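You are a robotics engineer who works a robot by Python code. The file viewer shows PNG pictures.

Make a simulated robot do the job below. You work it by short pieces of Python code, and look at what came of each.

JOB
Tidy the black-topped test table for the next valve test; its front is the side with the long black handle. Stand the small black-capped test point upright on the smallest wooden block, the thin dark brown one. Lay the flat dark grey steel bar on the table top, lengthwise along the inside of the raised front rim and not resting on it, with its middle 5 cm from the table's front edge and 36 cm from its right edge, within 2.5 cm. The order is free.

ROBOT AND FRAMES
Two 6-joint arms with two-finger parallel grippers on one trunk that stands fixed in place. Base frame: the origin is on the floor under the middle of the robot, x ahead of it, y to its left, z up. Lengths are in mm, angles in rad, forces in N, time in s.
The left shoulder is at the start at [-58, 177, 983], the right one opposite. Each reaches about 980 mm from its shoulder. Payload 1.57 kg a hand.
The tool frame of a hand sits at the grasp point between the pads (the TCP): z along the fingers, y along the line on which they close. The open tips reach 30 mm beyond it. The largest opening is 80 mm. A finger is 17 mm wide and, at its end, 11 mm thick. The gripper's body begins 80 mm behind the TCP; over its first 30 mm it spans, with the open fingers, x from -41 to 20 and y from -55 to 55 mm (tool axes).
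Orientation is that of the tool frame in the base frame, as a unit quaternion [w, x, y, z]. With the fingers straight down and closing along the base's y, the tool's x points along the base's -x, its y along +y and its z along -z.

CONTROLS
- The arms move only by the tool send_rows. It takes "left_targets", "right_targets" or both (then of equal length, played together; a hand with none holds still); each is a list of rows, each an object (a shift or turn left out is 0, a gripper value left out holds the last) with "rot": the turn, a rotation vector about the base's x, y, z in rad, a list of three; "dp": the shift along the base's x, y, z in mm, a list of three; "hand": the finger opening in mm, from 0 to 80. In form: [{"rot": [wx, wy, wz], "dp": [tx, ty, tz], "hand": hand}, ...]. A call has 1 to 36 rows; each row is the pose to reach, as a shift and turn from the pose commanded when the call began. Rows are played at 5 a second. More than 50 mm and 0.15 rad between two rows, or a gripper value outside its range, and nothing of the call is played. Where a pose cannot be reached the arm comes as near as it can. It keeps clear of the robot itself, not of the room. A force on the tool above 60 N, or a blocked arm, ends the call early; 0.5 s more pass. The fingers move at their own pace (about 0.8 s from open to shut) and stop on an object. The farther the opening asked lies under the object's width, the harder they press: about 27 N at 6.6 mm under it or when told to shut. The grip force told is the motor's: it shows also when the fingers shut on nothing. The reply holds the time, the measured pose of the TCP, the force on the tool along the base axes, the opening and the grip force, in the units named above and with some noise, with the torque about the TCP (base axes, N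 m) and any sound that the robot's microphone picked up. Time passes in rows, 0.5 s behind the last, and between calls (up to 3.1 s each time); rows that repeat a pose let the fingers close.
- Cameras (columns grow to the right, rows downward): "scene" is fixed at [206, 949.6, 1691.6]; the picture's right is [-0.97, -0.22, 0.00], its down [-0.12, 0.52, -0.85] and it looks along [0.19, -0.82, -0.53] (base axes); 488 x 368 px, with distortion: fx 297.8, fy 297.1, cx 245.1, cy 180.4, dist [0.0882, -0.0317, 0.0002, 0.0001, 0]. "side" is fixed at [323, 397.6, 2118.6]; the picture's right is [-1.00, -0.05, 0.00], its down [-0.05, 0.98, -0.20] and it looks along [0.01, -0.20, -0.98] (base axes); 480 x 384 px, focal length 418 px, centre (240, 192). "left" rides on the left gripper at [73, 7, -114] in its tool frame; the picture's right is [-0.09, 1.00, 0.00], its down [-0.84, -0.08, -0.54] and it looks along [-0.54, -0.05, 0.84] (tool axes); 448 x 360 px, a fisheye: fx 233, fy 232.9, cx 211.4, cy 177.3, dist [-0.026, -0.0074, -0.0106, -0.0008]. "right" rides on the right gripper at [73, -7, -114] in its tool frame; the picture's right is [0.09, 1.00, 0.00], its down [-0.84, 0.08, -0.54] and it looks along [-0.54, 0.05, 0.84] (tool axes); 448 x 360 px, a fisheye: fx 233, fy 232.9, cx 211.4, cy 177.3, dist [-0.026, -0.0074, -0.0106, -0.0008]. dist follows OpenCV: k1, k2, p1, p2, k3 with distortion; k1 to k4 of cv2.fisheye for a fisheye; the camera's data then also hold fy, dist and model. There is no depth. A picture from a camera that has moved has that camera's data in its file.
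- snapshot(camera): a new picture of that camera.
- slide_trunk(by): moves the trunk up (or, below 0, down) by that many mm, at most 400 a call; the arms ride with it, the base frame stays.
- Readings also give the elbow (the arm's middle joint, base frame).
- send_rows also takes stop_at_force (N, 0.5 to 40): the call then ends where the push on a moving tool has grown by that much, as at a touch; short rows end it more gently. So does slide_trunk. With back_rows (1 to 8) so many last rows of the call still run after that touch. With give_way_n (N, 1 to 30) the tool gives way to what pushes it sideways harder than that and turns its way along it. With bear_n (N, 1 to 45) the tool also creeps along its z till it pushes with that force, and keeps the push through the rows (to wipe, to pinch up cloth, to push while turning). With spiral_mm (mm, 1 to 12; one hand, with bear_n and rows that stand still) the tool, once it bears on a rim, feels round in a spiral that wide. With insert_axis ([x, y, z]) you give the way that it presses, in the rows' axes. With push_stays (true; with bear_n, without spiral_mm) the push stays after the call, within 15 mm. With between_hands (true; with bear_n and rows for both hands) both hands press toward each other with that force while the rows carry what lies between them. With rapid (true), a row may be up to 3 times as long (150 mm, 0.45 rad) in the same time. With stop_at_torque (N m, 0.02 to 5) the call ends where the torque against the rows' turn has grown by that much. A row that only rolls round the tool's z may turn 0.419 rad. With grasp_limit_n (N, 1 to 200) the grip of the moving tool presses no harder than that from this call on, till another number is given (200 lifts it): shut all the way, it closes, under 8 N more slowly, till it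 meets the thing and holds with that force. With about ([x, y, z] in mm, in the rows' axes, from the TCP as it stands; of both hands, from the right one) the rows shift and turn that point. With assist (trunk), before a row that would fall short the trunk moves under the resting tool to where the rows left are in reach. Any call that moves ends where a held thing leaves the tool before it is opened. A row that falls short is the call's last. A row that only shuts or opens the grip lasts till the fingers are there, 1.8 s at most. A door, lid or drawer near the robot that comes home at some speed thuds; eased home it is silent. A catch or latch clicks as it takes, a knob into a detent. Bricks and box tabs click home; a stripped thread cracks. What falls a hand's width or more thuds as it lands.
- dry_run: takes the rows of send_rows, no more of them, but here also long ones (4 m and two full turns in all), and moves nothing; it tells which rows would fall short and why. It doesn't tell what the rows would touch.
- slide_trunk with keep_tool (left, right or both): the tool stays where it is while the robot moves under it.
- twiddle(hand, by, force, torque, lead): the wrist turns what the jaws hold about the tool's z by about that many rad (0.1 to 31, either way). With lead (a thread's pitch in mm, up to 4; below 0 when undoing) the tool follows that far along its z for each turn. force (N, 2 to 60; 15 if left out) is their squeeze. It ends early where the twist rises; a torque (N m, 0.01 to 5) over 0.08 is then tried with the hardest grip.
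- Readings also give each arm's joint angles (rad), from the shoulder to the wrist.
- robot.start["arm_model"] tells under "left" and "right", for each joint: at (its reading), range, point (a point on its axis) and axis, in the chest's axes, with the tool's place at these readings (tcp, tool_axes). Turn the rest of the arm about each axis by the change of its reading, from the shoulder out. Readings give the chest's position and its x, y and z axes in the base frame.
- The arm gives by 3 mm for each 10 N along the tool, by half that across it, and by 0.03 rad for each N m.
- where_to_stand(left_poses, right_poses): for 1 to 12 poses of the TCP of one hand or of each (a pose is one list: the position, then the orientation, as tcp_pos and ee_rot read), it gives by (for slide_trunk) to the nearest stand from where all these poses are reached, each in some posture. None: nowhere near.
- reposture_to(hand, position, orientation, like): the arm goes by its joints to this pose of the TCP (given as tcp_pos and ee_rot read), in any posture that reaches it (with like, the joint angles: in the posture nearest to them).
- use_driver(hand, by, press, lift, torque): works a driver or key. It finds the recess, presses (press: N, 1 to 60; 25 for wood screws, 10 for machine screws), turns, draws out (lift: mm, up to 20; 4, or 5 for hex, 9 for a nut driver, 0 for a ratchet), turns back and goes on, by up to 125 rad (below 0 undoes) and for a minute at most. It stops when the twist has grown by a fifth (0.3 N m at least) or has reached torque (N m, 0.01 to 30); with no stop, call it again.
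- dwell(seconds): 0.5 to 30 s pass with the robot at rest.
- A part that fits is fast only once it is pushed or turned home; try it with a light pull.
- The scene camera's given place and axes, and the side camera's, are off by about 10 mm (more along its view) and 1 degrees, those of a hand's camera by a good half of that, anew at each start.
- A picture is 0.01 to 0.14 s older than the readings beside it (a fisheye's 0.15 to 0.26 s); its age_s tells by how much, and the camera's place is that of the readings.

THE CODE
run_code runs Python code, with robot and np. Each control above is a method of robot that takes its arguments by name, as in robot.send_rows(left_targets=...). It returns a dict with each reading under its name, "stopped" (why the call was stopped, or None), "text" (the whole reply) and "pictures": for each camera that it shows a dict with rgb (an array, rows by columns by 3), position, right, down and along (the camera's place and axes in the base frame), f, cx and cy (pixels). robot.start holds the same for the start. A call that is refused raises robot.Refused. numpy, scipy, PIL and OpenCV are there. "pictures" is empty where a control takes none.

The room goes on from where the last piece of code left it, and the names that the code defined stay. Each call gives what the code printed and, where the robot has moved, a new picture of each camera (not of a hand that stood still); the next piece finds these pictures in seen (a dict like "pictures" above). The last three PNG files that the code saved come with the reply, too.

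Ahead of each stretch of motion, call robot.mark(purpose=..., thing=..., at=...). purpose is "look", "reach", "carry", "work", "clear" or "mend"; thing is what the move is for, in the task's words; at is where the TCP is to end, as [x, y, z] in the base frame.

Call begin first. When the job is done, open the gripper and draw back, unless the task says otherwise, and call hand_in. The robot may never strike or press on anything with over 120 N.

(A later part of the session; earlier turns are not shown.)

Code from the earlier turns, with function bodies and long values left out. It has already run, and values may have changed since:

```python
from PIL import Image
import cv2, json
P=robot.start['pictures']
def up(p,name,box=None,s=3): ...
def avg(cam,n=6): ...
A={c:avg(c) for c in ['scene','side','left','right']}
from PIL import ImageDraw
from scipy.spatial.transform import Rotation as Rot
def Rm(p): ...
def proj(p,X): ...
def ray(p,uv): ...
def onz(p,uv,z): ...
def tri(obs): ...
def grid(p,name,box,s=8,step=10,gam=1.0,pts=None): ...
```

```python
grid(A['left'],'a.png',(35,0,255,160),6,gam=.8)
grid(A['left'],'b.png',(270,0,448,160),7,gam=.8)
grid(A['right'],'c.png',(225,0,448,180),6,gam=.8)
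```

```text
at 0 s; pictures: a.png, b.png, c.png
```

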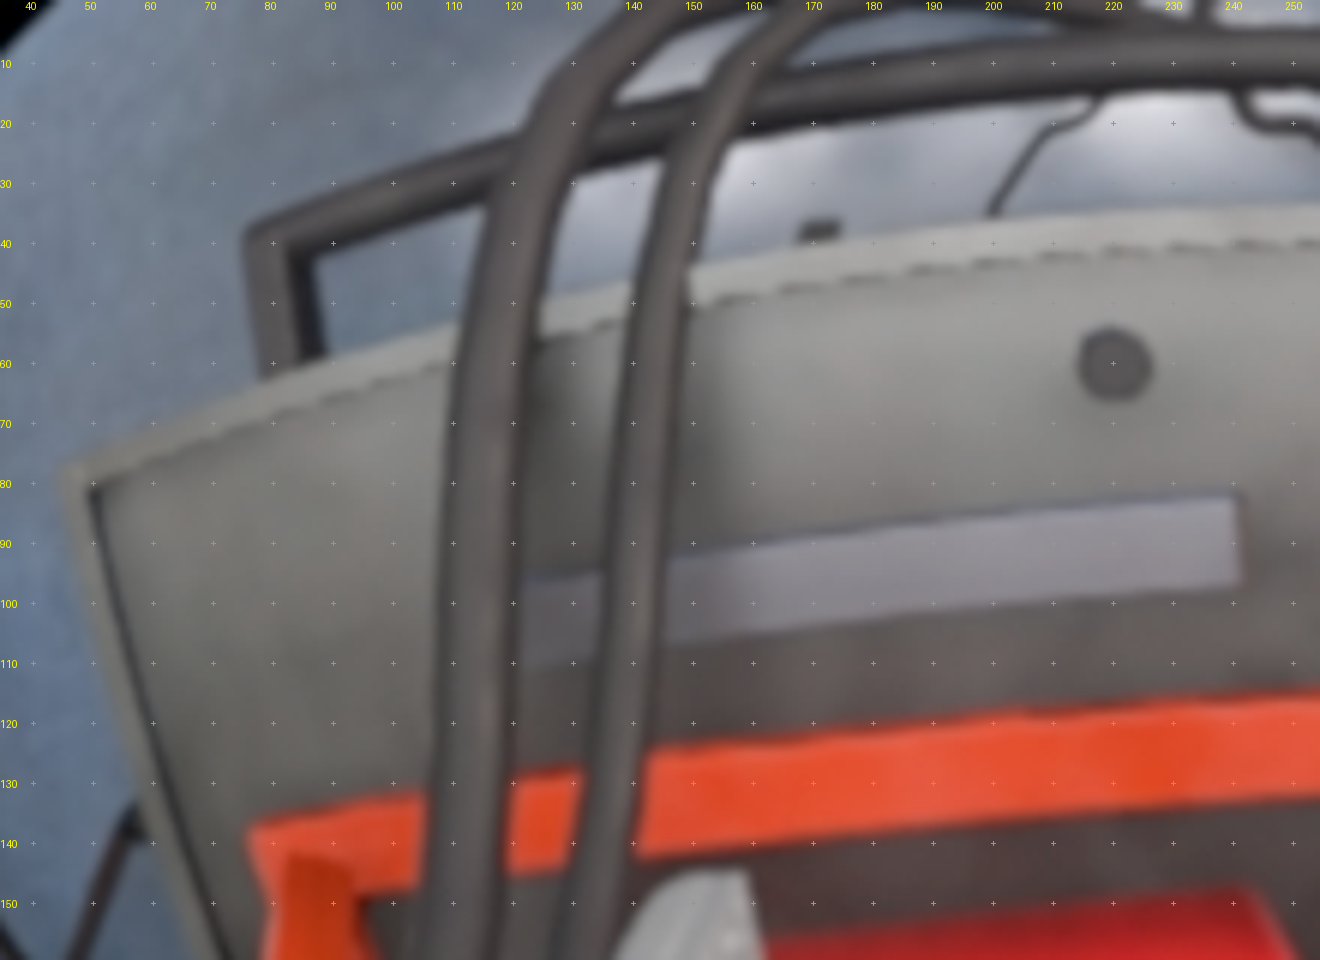

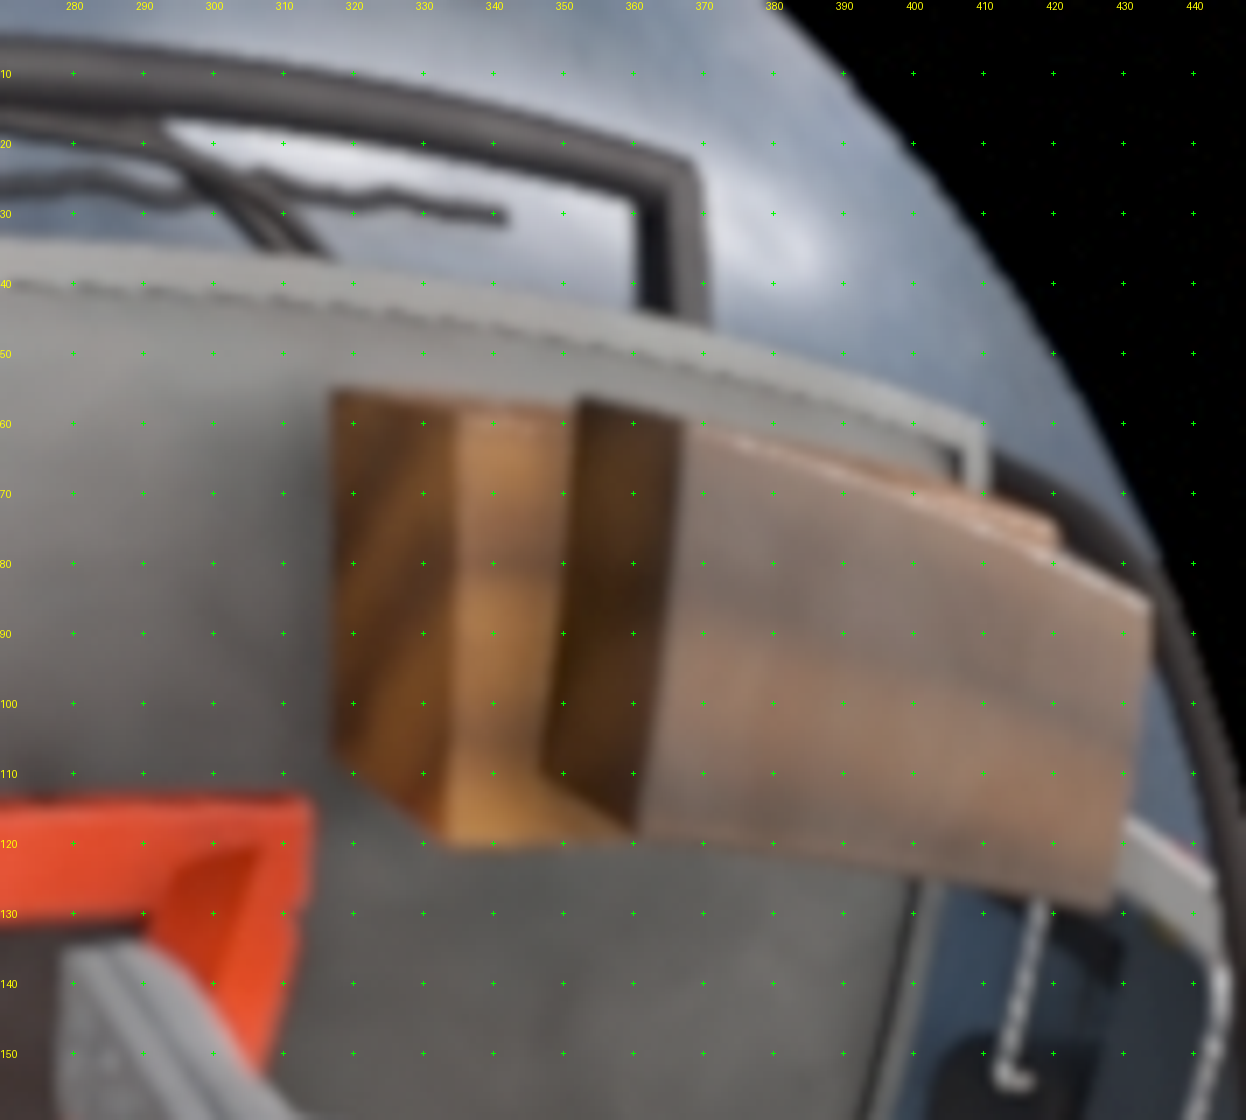

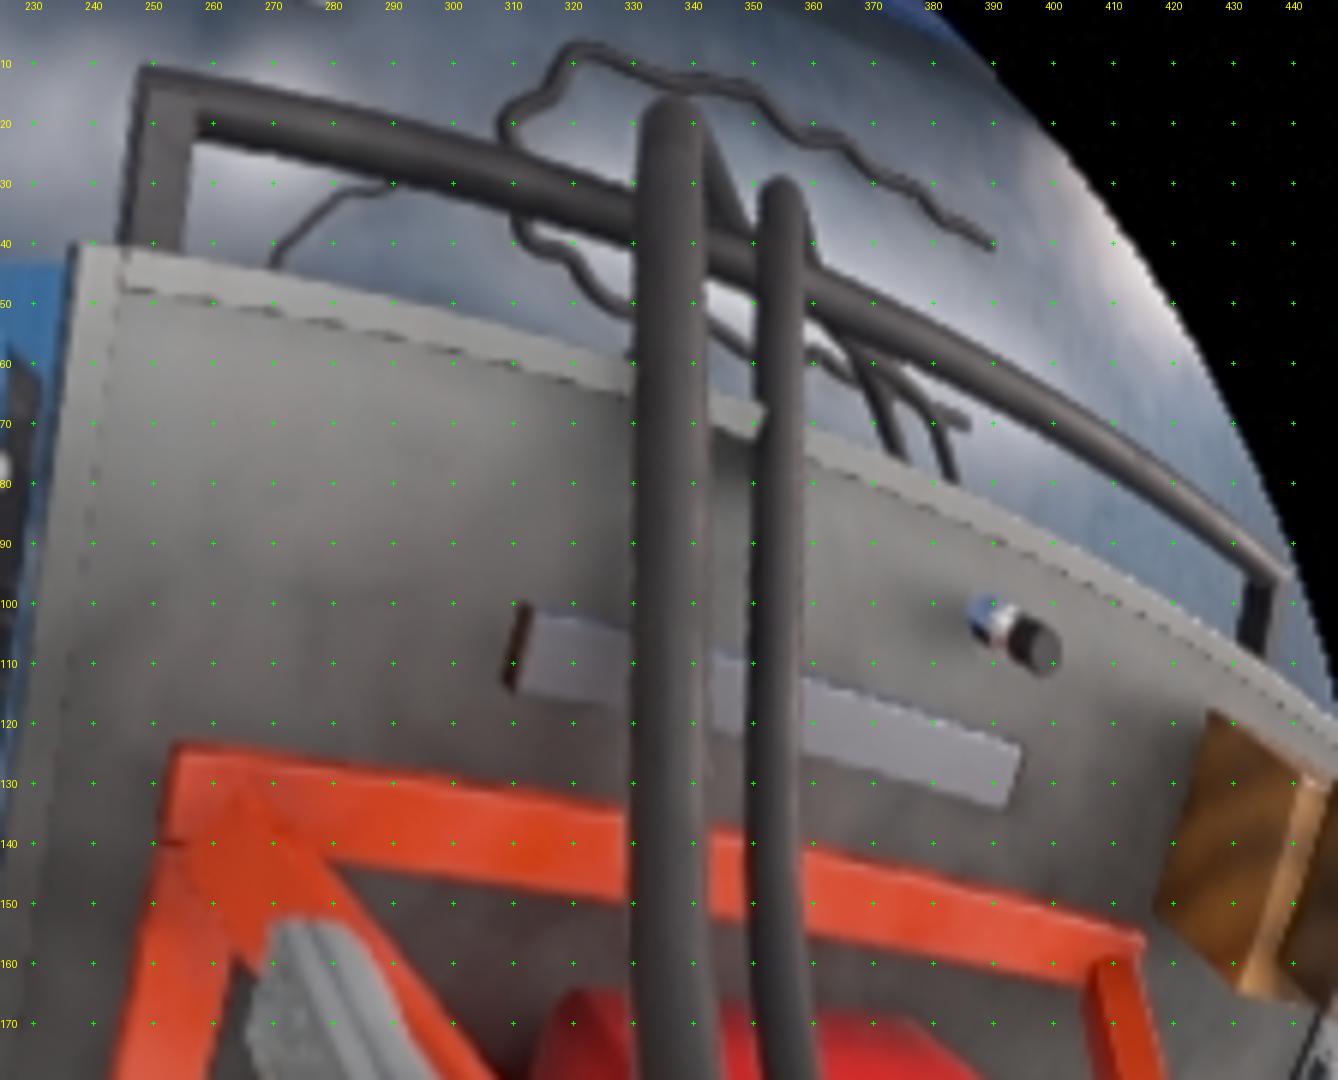

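```python
from scipy.optimize import least_squares
O={
'FRo':dict(scene=(255.2,194.8),left=(44.3,77),right=(237.5,40)),
'FRi':dict(scene=(252.3,195.8),left=(49.3,80.7),right=(244.7,47.3)),
'FLo':dict(side=(204.2,357.7),left=(410.5,60.3)),
'FLi':dict(side=(200.2,353.2),left=(406.8,63.3)),
'bLF':dict(side=(185.8,214.2),scene=(211.8,248),left=(240.8,81.7),right=(394.7,123.3)),
'bLB':dict(side=(177.4,213.8),scene=(205.2,247),left=(241.3,97),right=(392,134)),
'cap':dict(side=(199.7,203.5),scene=(225.3,240),left=(220.2,60.2),right=(398.3,107.7)),
'rFR':dict(side=(175.1,109.8),left=(75.6,137.2),right=(254,124)),
'rFL':dict(side=(161,258.5),left=(314,113.3),right=(415.3,155.5)),
'dFR':dict(side=(197.3,272.6),scene=(211.3,266.5),left=(367.3,59.5)),
'dBR':dict(side=(164,269.7),scene=(181.5,260.2),left=(360.5,118.5)),
'dFL':dict(side=(188.2,350.7),scene=(180,328.8),left=(434,85.5)),
'dBL':dict(side=(153.2,347.3),scene=(146,319.3),left=(427.8,130)),
'hR':dict(side=(244,121.2),scene=(268.5,219),left=(75,38),right=(248,10.5)),
'hL':dict(side=(232.5,336.2),left=(369,22.3),right=(439.5,95)),
'lFR':dict(left=(316.5,55),right=(426,117.5)),
'lBR':dict(left=(316.5,107.5),right=(416.5,151)),
}
for k,o in O.items():
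    X,r=tri([(A[c],np.array(uv)) for c,uv in o.items()]);print(k,X,r)
s=robot.start
def qR(q): return Rot.from_quat([q[1],q[2],q[3],q[0]])
for h in ['left','right']:
    R=qR(s[h+'_ee_rot']).as_matrix();t=np.array(s[h+'_tcp_pos'])
    pts=[t+R@np.array([x,y,30]) for x in(-8.5,8.5) for y in (-51,-40,40,51)]
    globals()['tips_'+h]=pts
grid(A['side'],'a.png',(150,20,210,80),14,pts=proj(A['side'],tips_right))
grid(A['side'],'b.png',(145,165,205,225),14,pts=proj(A['side'],tips_left))
grid(A['scene'],'c.png',(180,145,240,205),14,pts=proj(A['scene'],tips_left+tips_right))
```

```text
FRo [ 399.47 -142.61  916.16] [array([2.4, 0. ]), array([0.6, 3.3]), array([1.2, 2.1])]
FRi [ 410.61 -130.31  916.93] [array([2.3, 0.1]), array([0.5, 3. ]), array([1. , 2.4])]
FLo [401.83 612.41 920.35] [array([ 2.8, -0.2]), array([0.4, 3.2])]
FLi [413.18 602.35 915.42] [array([ 3. , -0.2]), array([0.4, 3.5])]
bLF [482.79 224.65 919.63] [array([2., 0.]), array([3.1, 0.9]), array([0.8, 5.2]), array([-0.2,  3.7])]
bLB [507.99 224.96 919.94] [array([1.6, 0.1]), array([2.9, 0.8]), array([1.3, 4.5]), array([-0.6,  3.2])]
cap [442.38 195.32 942.6 ] [array([2., 0.]), array([2.7, 0.2]), array([1.9, 5. ]), array([-0.4,  3.1])]
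rFR [538.68 -98.32 915.87] [array([ 2.4, -0.7]), array([2. , 1.9]), array([-0.1,  1.2])]
rFL [539.83 355.98 917.61] [array([3.4, 0.6]), array([-0.1,  3.1]), array([-0.6,  1.3])]
dFR [ 428.14  390.45 1025.41] [array([1.9, 0.4]), array([ 2., -0.]), array([0.7, 7.1])]
dBR [ 517.14  387.95 1023.61] [array([0.8, 0.6]), array([2.9, 0.9]), array([0.1, 7.5])]
dFL [ 437.77  580.92 1026.23] [array([1.8, 0.5]), array([3.1, 0.2]), array([0.5, 5.8])]
dBL [ 526.79  577.19 1025.17] [array([1.1, 0.4]), array([2.5, 0.9]), array([-0. ,  4.6])]
hR [ 330.44 -114.63  810.98] [array([ 1.3, -1.3]), array([ 2.2, -0. ]), array([1. , 2.7]), array([2.3, 3.3])]
hL [328.03 565.32 814.57] [array([ 3. , -0.8]), array([1.4, 2.2]), array([-0.3,  0.8])]
lFR [427.24 361.   909.99] [array([0. , 0.1]), array([ 0. , -0.1])]
lBR [524.71 362.95 911.36] [array([-0.,  0.]), array([ 0., -0.])]
at 0 s; pictures: a.png, b.png, c.png
```

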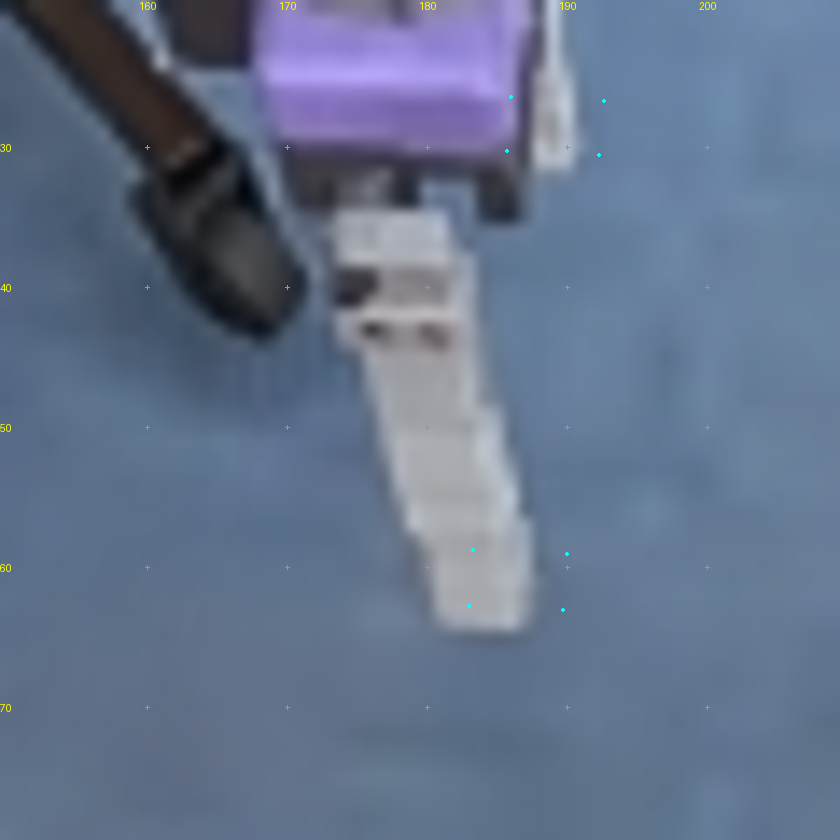

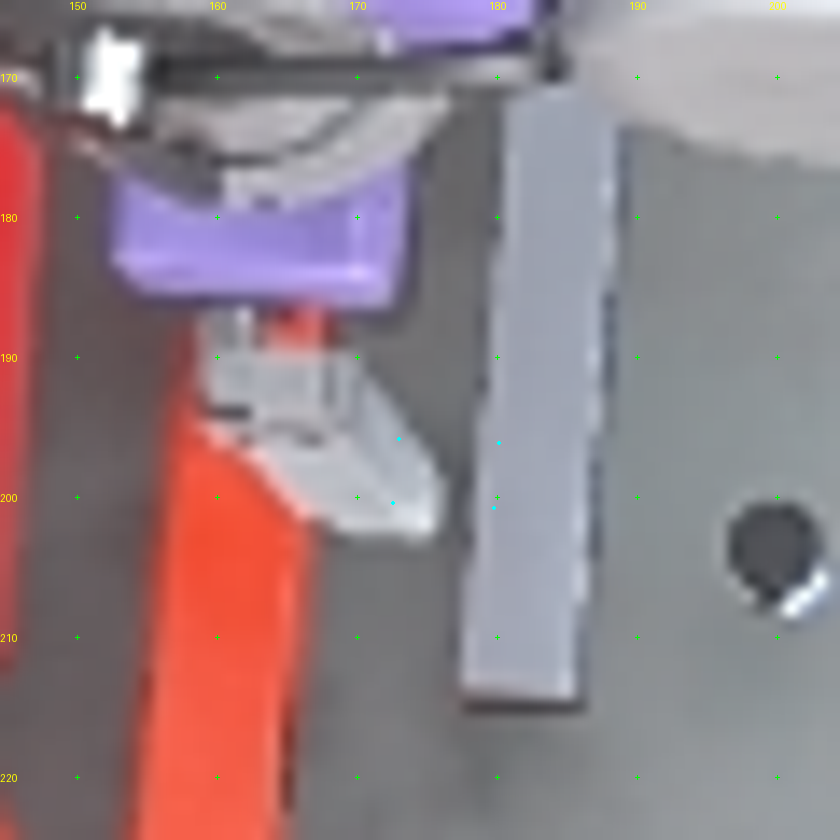

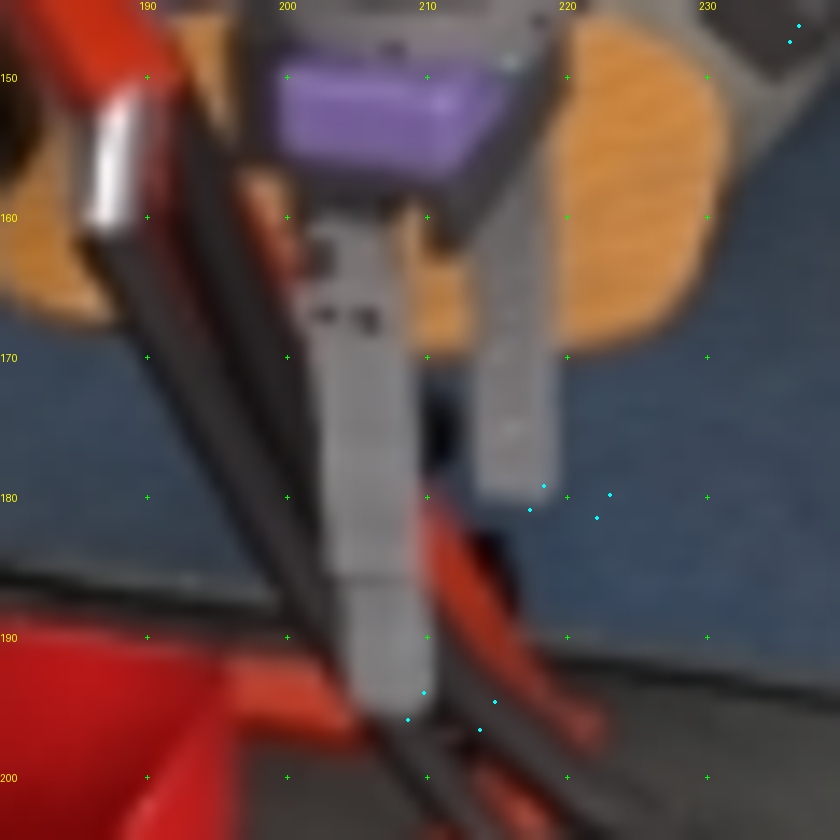

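```python
grid(A['left'],'a.png',(120,120,320,220),7,pts=proj(A['left'],tips_left))
grid(A['right'],'b.png',(110,120,310,220),7,pts=proj(A['right'],tips_right))
for i in range(4):
    r=robot.snapshot(camera='left');print({k:v for k,v in r.items() if k!='pictures'}, r['pictures']['left']['position'])
print(proj(A['left'],tips_left),proj(A['right'],tips_right))
```

```text
{'stopped': None, 'text': 'taken', 'taken': ''} [ 409.8  182.7 1295.9]
{'stopped': None, 'text': 'taken', 'taken': ''} [ 409.8  182.7 1295.9]
{'stopped': None, 'text': 'taken', 'taken': ''} [ 409.8  182.7 1295.9]
{'stopped': None, 'text': 'taken', 'taken': ''} [ 409.8  182.7 1295.9]
[[144.59 167.39]
 [158.47 166.08]
 [267.62 157.22]
 [282.1  156.24]
 [139.32 147.04]
 [153.72 145.34]
 [268.07 135.58]
 [283.2  134.79]] [[141.2  161.02]
 [155.82 162.08]
 [265.98 171.05]
 [279.94 172.32]
 [139.99 139.54]
 [155.31 140.41]
 [270.91 150.33]
 [285.42 151.99]]
at 0 s; pictures: a.png, b.png
```

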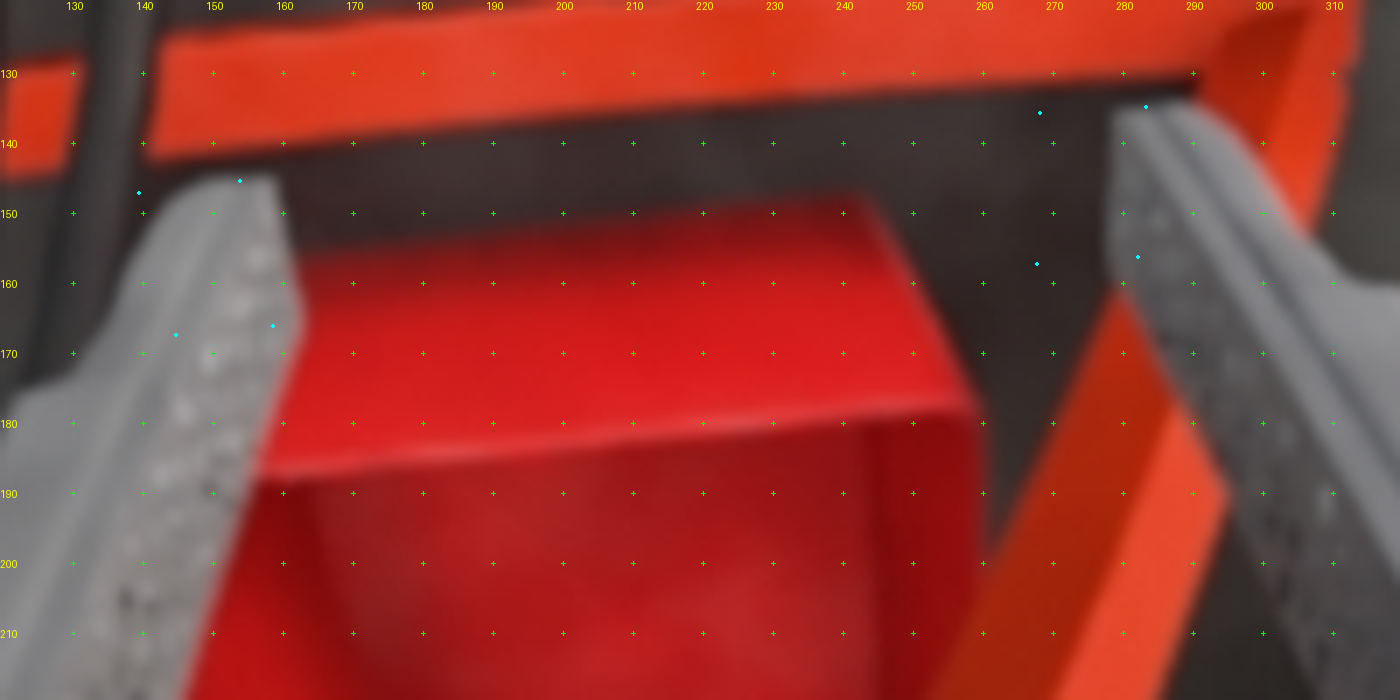

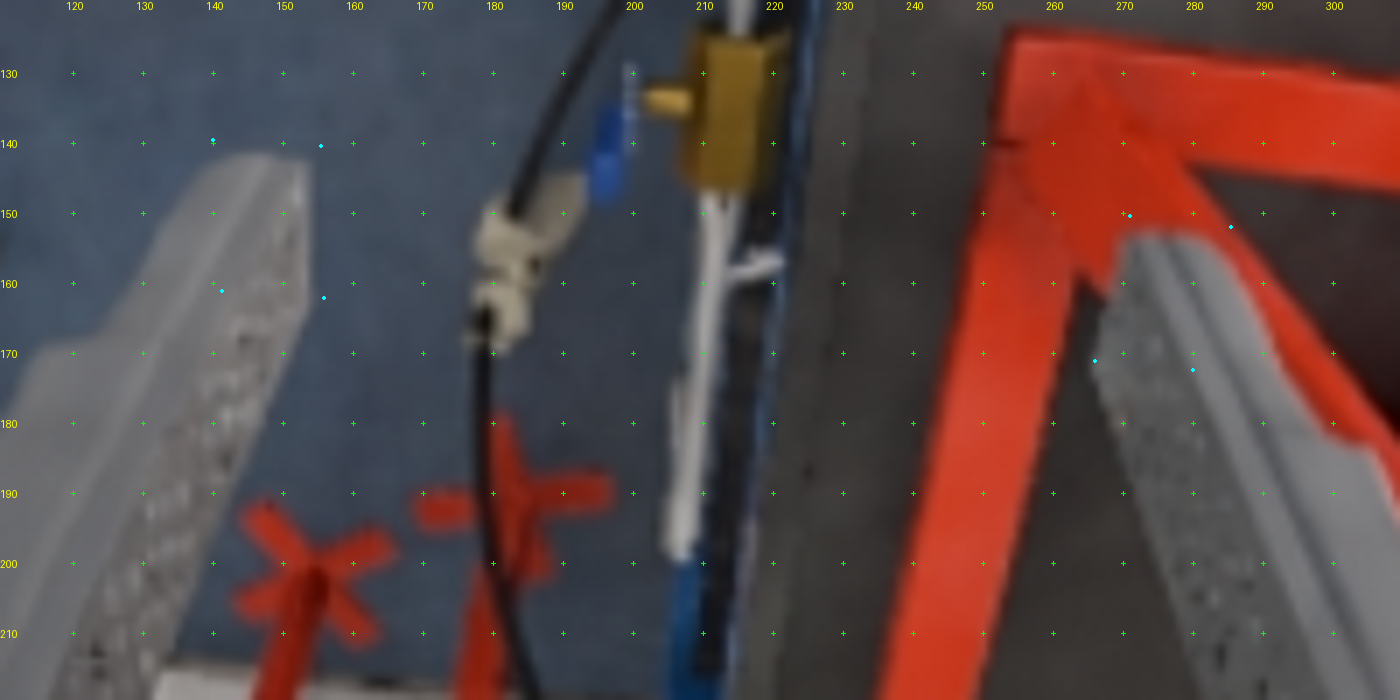

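```python
CAMS=['scene','side','left','right']
def corr(p,d):
    R=Rm(p);U,_,Vt=np.linalg.svd(R);R=U@Vt
    q=dict(p);q['position']=p['position']+R@d[:3]
    R2=R@Rot.from_rotvec(d[3:]).as_matrix();q['right'],q['down'],q['along']=R2.T
    return q
V={c:(c,A[c]) for c in CAMS}   # view name -> (camera, picture)
TP={h:(np.array(s[h+'_tcp_pos']),qR(s[h+'_ee_rot']).as_matrix()) for h in ['left','right']}
def T(h,v): return TP[h][0]+TP[h][1]@np.array(v,float)
known=[('left',T('left',[8.5,-40,30]),(158.6,144.3),.8),('left',T('left',[-8.5,-40,30]),(163.3,165.5),.8),
('left',T('left',[8.5,40,30]),(278.5,134.8),.8),('left',T('left',[-8.5,40,30]),(277.5,157.5),.8),
('right',T('right',[8.5,-40,30]),(153.8,142),.8),('right',T('right',[-8.5,-40,30]),(154,163),.8),
('right',T('right',[8.5,40,30]),(270,152.2),.8),('right',T('right',[-8.5,40,30]),(265.2,172),.8),
('side',T('right',[0,50,30]),(183.9,64.4),.8),('side',T('left',[0,50,30]),(172.2,202.8),.8),
('side',T('right',[8.5,-40,30]),(190.3,31.6),.8),
('scene',T('left',[0,50,30]),(207.3,195.5),.8),('scene',T('left',[0,-40,30]),(216.2,180.2),.8)]
scr={'left':[(97.2,305.2),(151.5,311.8),(307.5,301.2),(359.8,287.2)],'right':[(90.8,297.2),(143.5,308.8),(283.2,313.5),(329.5,307.2)]}
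same_z=[['FRo','FRi','FLo','FLi'],['bLF','bLB'],['rFR','rFL'],['dFR','dBR','dFL','dBL'],['hR','hL'],['lFR','lBR']]
def BA(verbose=True):
    names=list(O)
    x0=np.r_[np.zeros(24),[20,20,-70,-70,20,38],np.concatenate([tri([(V[c][1],np.array(uv)) for c,uv in O[k].items()])[0] for k in names])]
    def f(x,det=False):
        D={c:x[6*i:6*i+6] for i,c in enumerate(CAMS)}
        C={v:corr(p,D[c]) for v,(c,p) in V.items()}
        X={k:x[30+3*i:33+3*i] for i,k in enumerate(names)}
        r=[]
        for c in CAMS:
            sc=1 if c in('scene','side') else .55
            r+=list(D[c]/(sc*np.array([7,7,12,.012,.012,.012])))
        for k in names:
            e={v:proj(C[v],X[k])[0]-uv for v,uv in O[k].items()}
            for v in e: r+=list(e[v]/.5)
            if det: print(k,X[k],{v:e[v].round(1).tolist() for v in e})
        for v,Xk,uv,sg in known:
            e=proj(C[v],Xk)[0]-uv;r+=list(e/sg)
            if det: print(v,e)
        xa,xb,za,zb,ya,yb=x[24:30]
        for h in scr:
            e=proj(C[h],[T(h,w) for w in [(xb,-yb,zb),(xa,-ya,za),(xa,ya,za),(xb,yb,zb)]])-scr[h];r+=list(e.ravel()/.8)
            if det: print(h,e.ravel())
        for g in same_z:
            z=np.array([X[k][2] for k in g]);r+=list((z-z.mean())/.3)
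        if det: return D,C,X
        return np.array(r)
    sol=least_squares(f,x0,x_scale='jac',loss='soft_l1',f_scale=2)
    D,C,X=f(sol.x,True);print({c:np.r_[d[:3],np.degrees(d[3:])] for c,d in D.items()},sol.x[24:30])
    cov=np.linalg.inv(sol.jac.T@sol.jac);sd=np.sqrt(np.diag(cov));print('sd cap',sd[30+3*names.index('cap'):][:3])
    return D,C,X
D,C,X=BA()
```

```text
FRo [ 396.57 -145.51  912.4 ] {'scene': [-0.1, 0.2], 'left': [-0.3, 0.2], 'right': [0.2, -0.1]}
FRi [ 407.71 -133.24  912.44] {'scene': [-0.2, 0.3], 'left': [-0.1, -0.2], 'right': [-0.1, 0.1]}
FLo [397.5  605.86 912.47] {'side': [-0.2, 0.3], 'left': [-0.5, -0.2]}
FLi [408.27 593.62 912.4 ] {'side': [0.1, -0.2], 'left': [0.3, 0.1]}
bLF [476.97 217.86 917.17] {'side': [0.3, 0.2], 'scene': [0.4, 0.1], 'left': [-0.2, 0.1], 'right': [0.1, 0.5]}
bLB [502.38 217.84 917.21] {'side': [-0.1, 0.1], 'scene': [0.2, -0.1], 'left': [0.2, -0.2], 'right': [-0.4, 0.2]}
cap [437.5  188.12 940.77] {'side': [0.1, 0.0], 'scene': [-0.0, -0.7], 'left': [0.3, -0.1], 'right': [-0.4, -0.1]}
rFR [ 535.87 -100.8   916.85] {'side': [0.1, 0.0], 'left': [0.1, 0.3], 'right': [-0.0, -0.2]}
rFL [536.21 347.76 916.83] {'side': [0.4, 0.2], 'left': [-0.2, 0.4], 'right': [0.2, -0.1]}
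dFR [ 421.27  382.4  1019.91] {'side': [0.6, 0.2], 'scene': [-0.4, -0.1], 'left': [-0.2, 0.1]}
dBR [ 508.56  379.19 1019.82] {'side': [-0.0, -0.0], 'scene': [1.1, -0.1], 'left': [0.3, 0.4]}
dFL [ 430.41  571.94 1019.92] {'side': [0.2, -0.0], 'scene': [0.2, 0.2], 'left': [-0.3, 0.3]}
dBL [ 518.88  568.   1019.91] {'side': [-0.4, -0.3], 'scene': [-0.3, 0.0], 'left': [0.2, -0.6]}
hR [ 325.54 -120.95  806.21] {'side': [-0.1, -0.3], 'scene': [-0.1, 0.1], 'left': [-0.4, -0.6], 'right': [0.2, 0.5]}
hL [325.54 559.15 806.26] {'side': [-0.6, 0.0], 'left': [0.3, 0.0], 'right': [-0.4, -1.1]}
lFR [430.07 353.75 907.81] {'left': [-0.0, -0.1], 'right': [0.0, 0.1]}
lBR [527.04 356.67 907.83] {'left': [0.0, -0.1], 'right': [-0.2, 0.1]}
left [0.36 0.09]
left [0.39 0.72]
left [ 0.22 -0.12]
left [ 0.22 -0.36]
right [-0.1  -0.57]
right [0.41 0.13]
right [ 0.33 -0.77]
right [0.22 0.31]
side [-0.42 -0.33]
side [-0.07 -0.44]
side [-0.59  0.43]
scene [-0.42 -0.14]
scene [-0.36  0.15]
left [ 0.17 -0.05 -0.45 -0.08 -0.26  0.    0.13 -0.14]
right [ 0.05 -0.17  0.05 -0.26 -0.17  0.4   0.07  0.4 ]
{'scene': array([ 6.2 , -1.95, 11.46, -0.2 ,  0.34, -0.86]), 'side': array([ 0.67, -1.46,  5.83,  0.27,  0.45, -0.42]), 'left': array([-6.03, -0.79,  7.41, -0.11,  0.17,  0.02]), 'right': array([ 2.5 , -1.25,  1.23, -0.13, -0.58, -0.12])} [ 25.28  24.8  -90.48 -90.27  15.84  29.26]
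sd cap [1.11 0.87 2.12]
at 0 s; pictures: none, as the robot has not moved
```

```python
print('bar right',onz(C['right'],(313.5,100.5),917.2),onz(C['right'],(310.5,115),917.2))
print('bar right bottom',onz(C['right'],(311,99.6),908),onz(C['right'],(308,113.3),908))
from scipy.interpolate import splprep,splev
def curve(pts,n=400):
    t,u=splprep(np.array(pts,float).T,s=0,k=min(3,len(pts)-1));return np.array(splev(np.linspace(0,1,n),t)).T
def match(c1,p1,c2,p2):
    cv=curve(p2);R2=np.array([ray(C[c2],u) for u in cv]);out=[]
    for uv in p1:
        d=ray(C[c1],uv);n=np.cross(d,C[c2]['position']-C[c1]['position']);n/=np.linalg.norm(n)
        i=np.argmin(abs(R2@n));Xp,r=tri([(C[c1],np.array(uv)),(C[c2],cv[i])]);out.append(Xp);print(uv,Xp,r)
    return np.array(out)
thin_sc=[(187,162),(193,173),(199,184),(208,197),(220,210),(232,218.5),(244,226.5),(254,235),(261,244)]
thin_l=[(125,185),(131,160),(135,140),(138,120),(140,100),(142,70),(144.5,50),(148,30),(156,14),(168,2)]
h1=match('scene',thin_sc,'left',thin_l)
thick_sc=[(195,162),(201,175),(212,195),(224,204),(236,211.5),(248,219.5),(258,227.5),(266,237)]
thick_l=[(95,230),(104,195),(110,160),(112.5,130),(114,100),(116,70),(118,50),(123,28),(131,12),(145,0)]
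h2=match('scene',thick_sc,'left',thick_l)
print('big hose')
big_sc=[(134,176),(141,186),(136,210),(128,240),(123,270),(123,300),(128,330),(138,360)]
big_sd=[(79,233),(92,245),(101,265),(106,290),(113,315),(122,343),(134,365),(155,381)]
h3=match('scene',big_sc,'side',big_sd)
print('apex',tri([(C['scene'],np.array((166,113.5))),(C['side'],np.array((72,107)))]))
grid(A['right'],'a.png',(225,0,448,360),4,step=20,pts=proj(C['right'],np.r_[h1,h2]))
grid(A['right'],'b.png',(375,88,412,122),28,step=5,gam=.8)
grid(A['scene'],'c.png',(200,228,240,258),28,step=5,gam=.6)
```

```text
bar right [476.62  -1.56 917.2 ] [504.08  -0.87 917.2 ]
bar right bottom [477.6   -2.47 908.  ] [504.09  -2.26 908.  ]
(187, 162) [ 551.63  100.96 1163.88] [array([12.5,  7. ]), array([12.3, 56.1])]
(193, 173) [ 564.01   73.31 1110.81] [array([6.9, 4.5]), array([ 3.5, 27.2])]
(199, 184) [ 572.05   50.82 1060.45] [array([1.9, 1.4]), array([0.3, 6.8])]
(208, 197) [ 545.32   53.41 1012.71] [array([-0., -0.]), array([-0. , -0.1])]
(220, 210) [495.89  61.53 964.69] [array([-0., -0.]), array([-0. , -0.1])]
(232, 218.5) [446.14  66.42 935.94] [array([-0.,  0.]), array([-0., -0.])]
(244, 226.5) [396.01  73.09 911.33] [array([ 0., -0.]), array([0., 0.])]
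(254, 235) [353.56  82.46 885.01] [array([-0.,  0.]), array([-0. , -0.1])]
(261, 244) [320.21 111.48 872.79] [array([-0.1,  0. ]), array([-0.1, -0.2])]
(195, 162) [ 594.43   18.52 1127.56] [array([2.1, 3.3]), array([-2.2, 11.6])]
(201, 175) [ 581.51   19.02 1086.68] [array([-0., -0.]), array([ 0. , -0.1])]
(212, 195) [543.49  12.47 994.38] [array([0., 0.]), array([0., 0.])]
(224, 204) [492.53  18.23 962.94] [array([-0., -0.]), array([-0., -0.])]
(236, 211.5) [441.19  23.36 938.55] [array([ 0., -0.]), array([0., 0.])]
(248, 219.5) [390.81  25.25 908.84] [array([-0.,  0.]), array([-0., -0.])]
(258, 227.5) [347.34  31.66 881.33] [array([-0.,  0.]), array([-0., -0.])]
(266, 237) [307.54  71.2  875.01] [array([ 0., -0.]), array([0., 0.])]
big hose
(134, 176) [ 652.17  318.46 1248.83] [array([0.5, 0.1]), array([-0.6,  0.2])]
(141, 186) [ 581.74  399.05 1279.27] [array([0., 0.]), array([-0.,  0.])]
(136, 210) [ 503.97  539.43 1326.89] [array([0., 0.]), array([-0.,  0.])]
(128, 240) [736.87 303.83 978.04] [array([-0., -0.]), array([ 0., -0.])]
(123, 270) [799.96 290.7  802.86] [array([0., 0.]), array([-0.,  0.])]
(123, 300) [733.33 397.63 795.52] [array([-0.,  0.]), array([ 0., -0.])]
(128, 330) [ 518.62  625.57 1070.64] [array([-0.,  0.]), array([ 0., -0.])]
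(138, 360) [ 502.55  647.16 1002.49] [array([-3.3,  0.1]), array([ 2.7, -1.1])]
apex (array([ 659.93,   82.42, 1345.3 ]), [array([-0.2, -0. ]), array([ 0.4, -0.1])])
at 0 s; pictures: a.png, b.png, c.png
```

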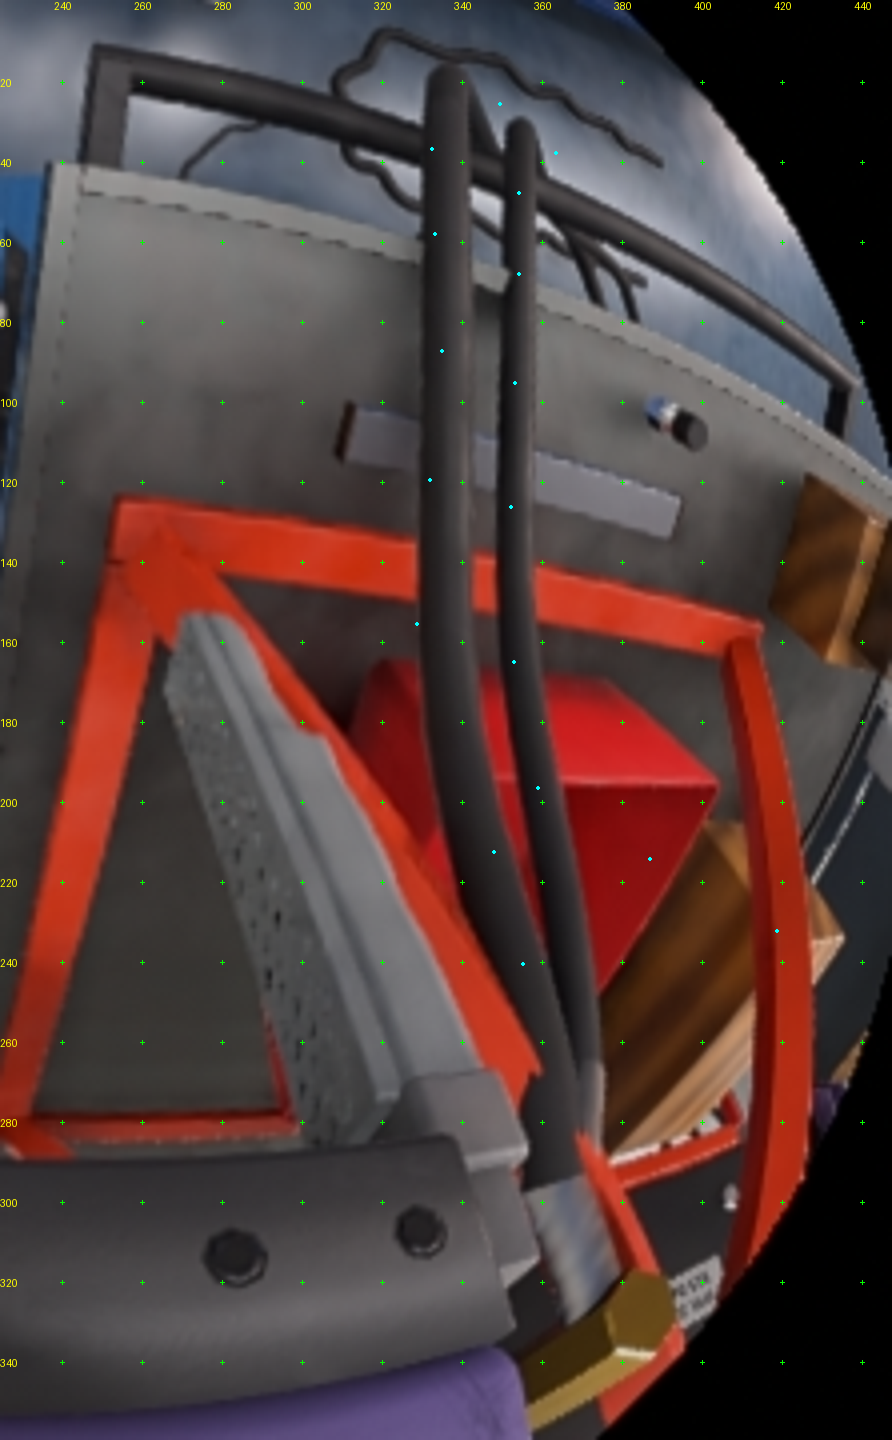

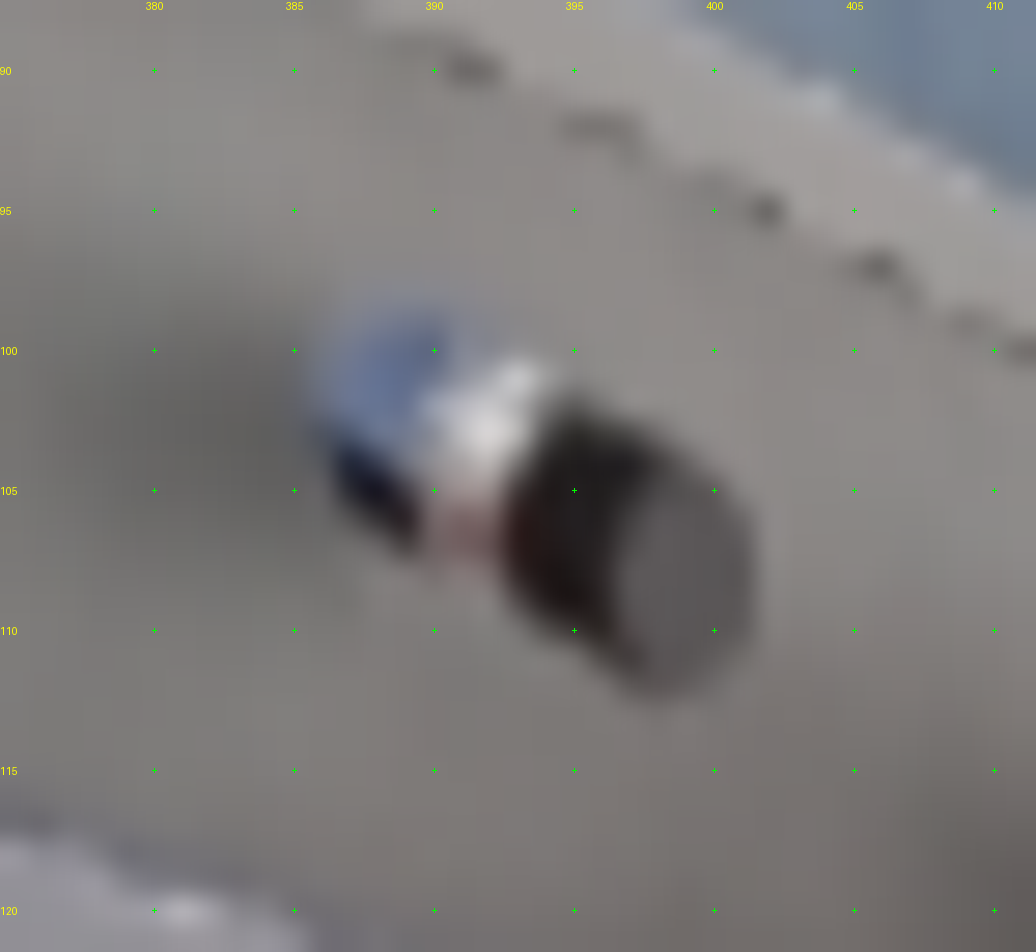

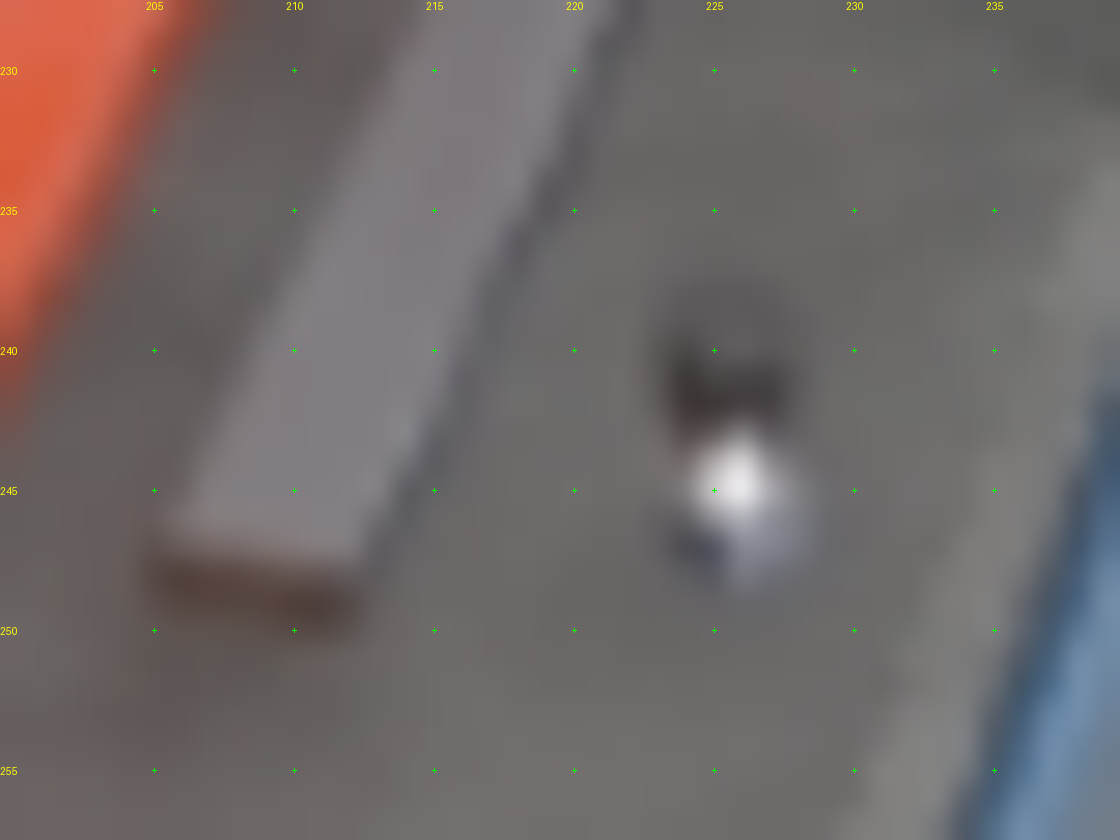

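```python
grid(A['left'],'a.png',(340,40,448,340),4,step=20,gam=.6)
big_l=[(388,308),(405,291),(422,268),(436,240),(446,205),(449,170),(446,135),(440,105),(430,78),(415,66)]
h3=match('side',big_sd,'left',big_l)
print();h3b=match('scene',big_sc,'left',big_l)
grid(A['scene'],'b.png',(60,100,260,368),4,step=20,pts=proj(C['scene'],h3))
print(robot.where_to_stand(left_poses=[[437.5,188,950,0,0,1,0],[468,455,1062,0,0,1,0],[468,455,1130,0,0,1,0],[490,116,940,0,.7071,.7071,0],[447,225,940,0,.7071,.7071,0]]))
p0=np.array(s['left_tcp_pos'])
rows=[dict(dp=list(np.array(p)-p0),rot=[0,0,a]) for p,a in [([437.5,188,1020],0),([437.5,188,950],0),([437.5,250,1090],0),([468,455,1100],0),([468,455,1060],0),([468,455,1130],0),([470,200,1060],-1.57),([490,116,940],-1.57),([447,225,940],-1.57),([447,225,1100],-1.57)]]
print(robot.dry_run(left_targets=rows))
```

```text
(79, 233) [ 640.28  330.92 1241.05] [array([5.7, 6.9]), array([-12. ,  12.4])]
(92, 245) [ 625.08  340.61 1236.6 ] [array([0.2, 0.2]), array([-0.3,  0.3])]
(101, 265) [ 605.87  379.65 1224.34] [array([-0.1, -0.1]), array([ 0.1, -0.1])]
(106, 290) [ 596.27  430.59 1201.3 ] [array([-0.1, -0. ]), array([ 0.1, -0.1])]
(113, 315) [ 583.89  483.51 1170.31] [array([0.1, 0. ]), array([-0. ,  0.1])]
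(122, 343) [ 569.28  546.3  1126.75] [array([-0.1, -0. ]), array([ 0. , -0.1])]
(134, 365) [ 548.05  600.29 1079.43] [array([-0.1, -0. ]), array([ 0. , -0.1])]
(155, 381) [ 506.07  645.75 1020.6 ] [array([-0.1, -0. ]), array([ 0. , -0.1])]

(134, 176) [ 634.85  339.58 1248.16] [array([2.2, 5.1]), array([-2.6, 12.5])]
(141, 186) [ 621.78  342.23 1236.27] [array([-0., -0.]), array([ 0., -0.])]
(136, 210) [ 600.9   411.37 1210.97] [array([0., 0.]), array([-0. ,  0.1])]
(128, 240) [ 588.89  479.23 1174.28] [array([-0., -0.]), array([ 0., -0.])]
(123, 270) [ 574.54  534.79 1136.33] [array([0., 0.]), array([-0. ,  0.1])]
(123, 300) [ 554.05  580.01 1096.61] [array([-0., -0.]), array([-0., -0.])]
(128, 330) [ 526.72  617.24 1054.09] [array([0.1, 0.1]), array([0. , 0.1])]
(138, 360) [ 492.78  648.52 1009.77] [array([-0., -0.]), array([-0., -0.])]
{'stopped': None, 'text': 'by: 0.0', 'by': 0.0, 'pictures': {}}
{'stopped': None, 'text': 'every row is in reach', 'every row is in reach': '', 'pictures': {}}
at 0 s; pictures: scene, side, a.png, b.png
```

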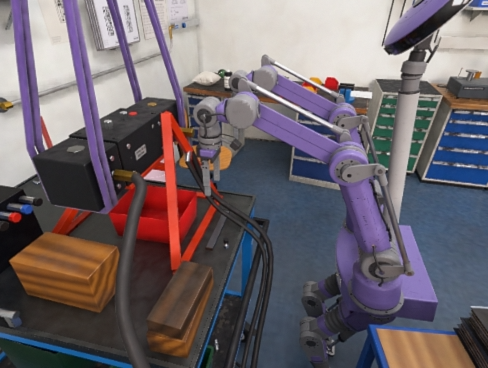

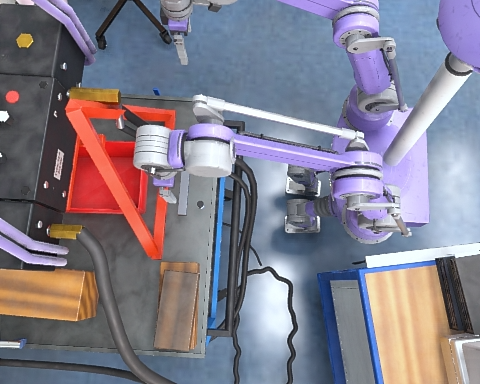

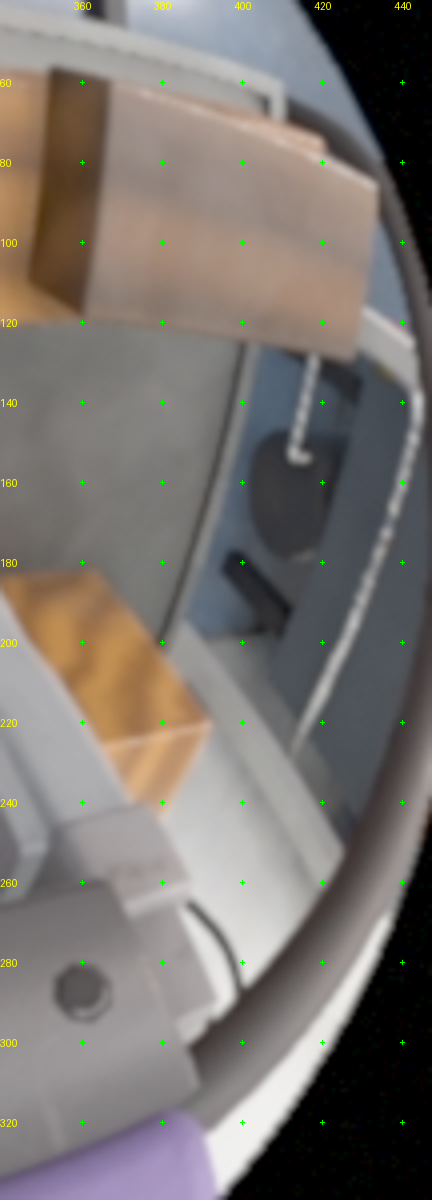

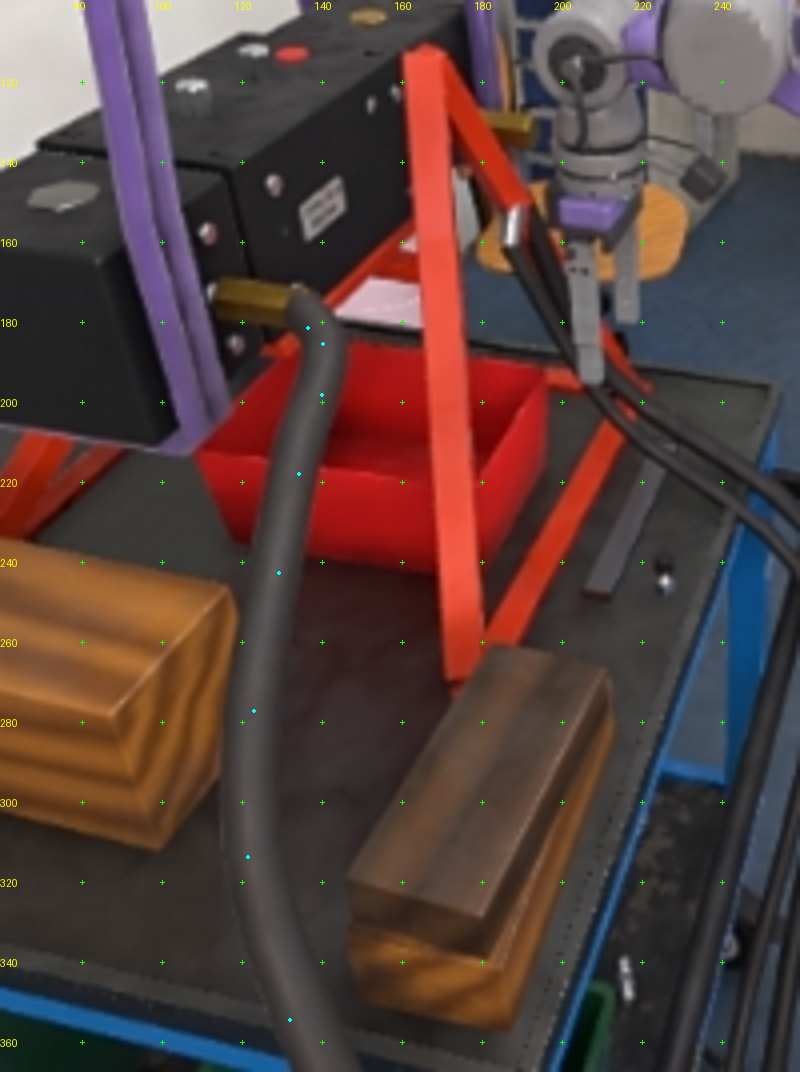

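```python
cmd=dict(p=np.array(s['left_tcp_pos'],float),yaw=0.,hand=80.)
def ease(t): return t*t*(3-2*t)
def bez(pts,t):
    q=np.array(pts,float)
    while len(q)>1: q=q[:-1]*(1-t)+q[1:]*t
    return q[0]
def path(ctrl,n,yaw=None,hand=None,start=None):
    st=start or cmd
    pts=[st['p']]+list(ctrl)
    c=np.array([bez(pts,t) for t in np.linspace(0,1,300)]);L=np.r_[0,np.cumsum(np.linalg.norm(np.diff(c,axis=0),axis=1))]
    out=[]
    for i in range(1,n+1):
        e=ease(i/n);p=np.array([np.interp(e*L[-1],L,c[:,k]) for k in range(3)])
        out.append(dict(p=p,yaw=st['yaw'] if yaw is None else st['yaw']+(yaw-st['yaw'])*e,hand=st['hand'] if hand is None else hand))
    return out
def torows(tr): return [dict(dp=[float(v) for v in w['p']-cmd['p']],rot=[0,0,float(w['yaw']-cmd['yaw'])],hand=float(w['hand'])) for w in tr]
def go(tr,**kw):
    r=robot.send_rows(left_targets=torows(tr),**kw)
    if r['stopped'] is None: cmd.update(tr[-1])
    else: print('STOPPED',r['stopped'])
    print('\n'.join(l for l in r['text'].split('\n') if not l.startswith('right_')));print('cmd',cmd)
    return r
robot.mark(purpose='reach',thing='small black-capped test point',at=[437.5,188,951])
r=go(path([[440,187,1100],[437.5,188,1000]],9,hand=46))
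A1={c:avg(c) for c in ['scene','side','left','right']}
C1={c:corr(A1[c],D[c]) for c in A1}
circ=lambda c,rad:[np.array(c)+[rad*np.cos(a),rad*np.sin(a),0] for a in np.linspace(0,6.28,24)]
grid(C1['left'],'a.png',(0,0,448,260),3,step=20,gam=.8,pts=proj(C1['left'],list(X.values())+circ(X['cap'],9.5)))
```

```text
time: 2.1
left_tcp_pos: [437.9, 188.4, 1000.9]
left_ee_rot: [0.001, 0.0, 1.0, 0.0]
left_contact_force: [0.0, 0.6, 0.0]
left_ft_torque: [-0.02, 0.02, 0.01]
left_grip_width: 45.8
left_gripper_force: 0.1
left_joint angles: [0.026, 0.112, 0.0, 1.669, 0.005, 1.421, -0.028]
left_elbow: [30.6, 179.5, 1316.3]
left joints allow a turn about the tool's z of: [2.967, -2.967]
trunk travel left (down, up): [-266.0, 62.0]
chest position: [-87.3, -0.0, 987.1]
chest axes: [[0.9888, 0.0, -0.1492], [0.0, 1.0, 0.0], [0.1492, 0.0, 0.9888]]
cmd {'p': array([ 437.5,  188. , 1000. ]), 'yaw': 0.0, 'hand': 46}
at 3 s; pictures: scene, left, side, a.png
```

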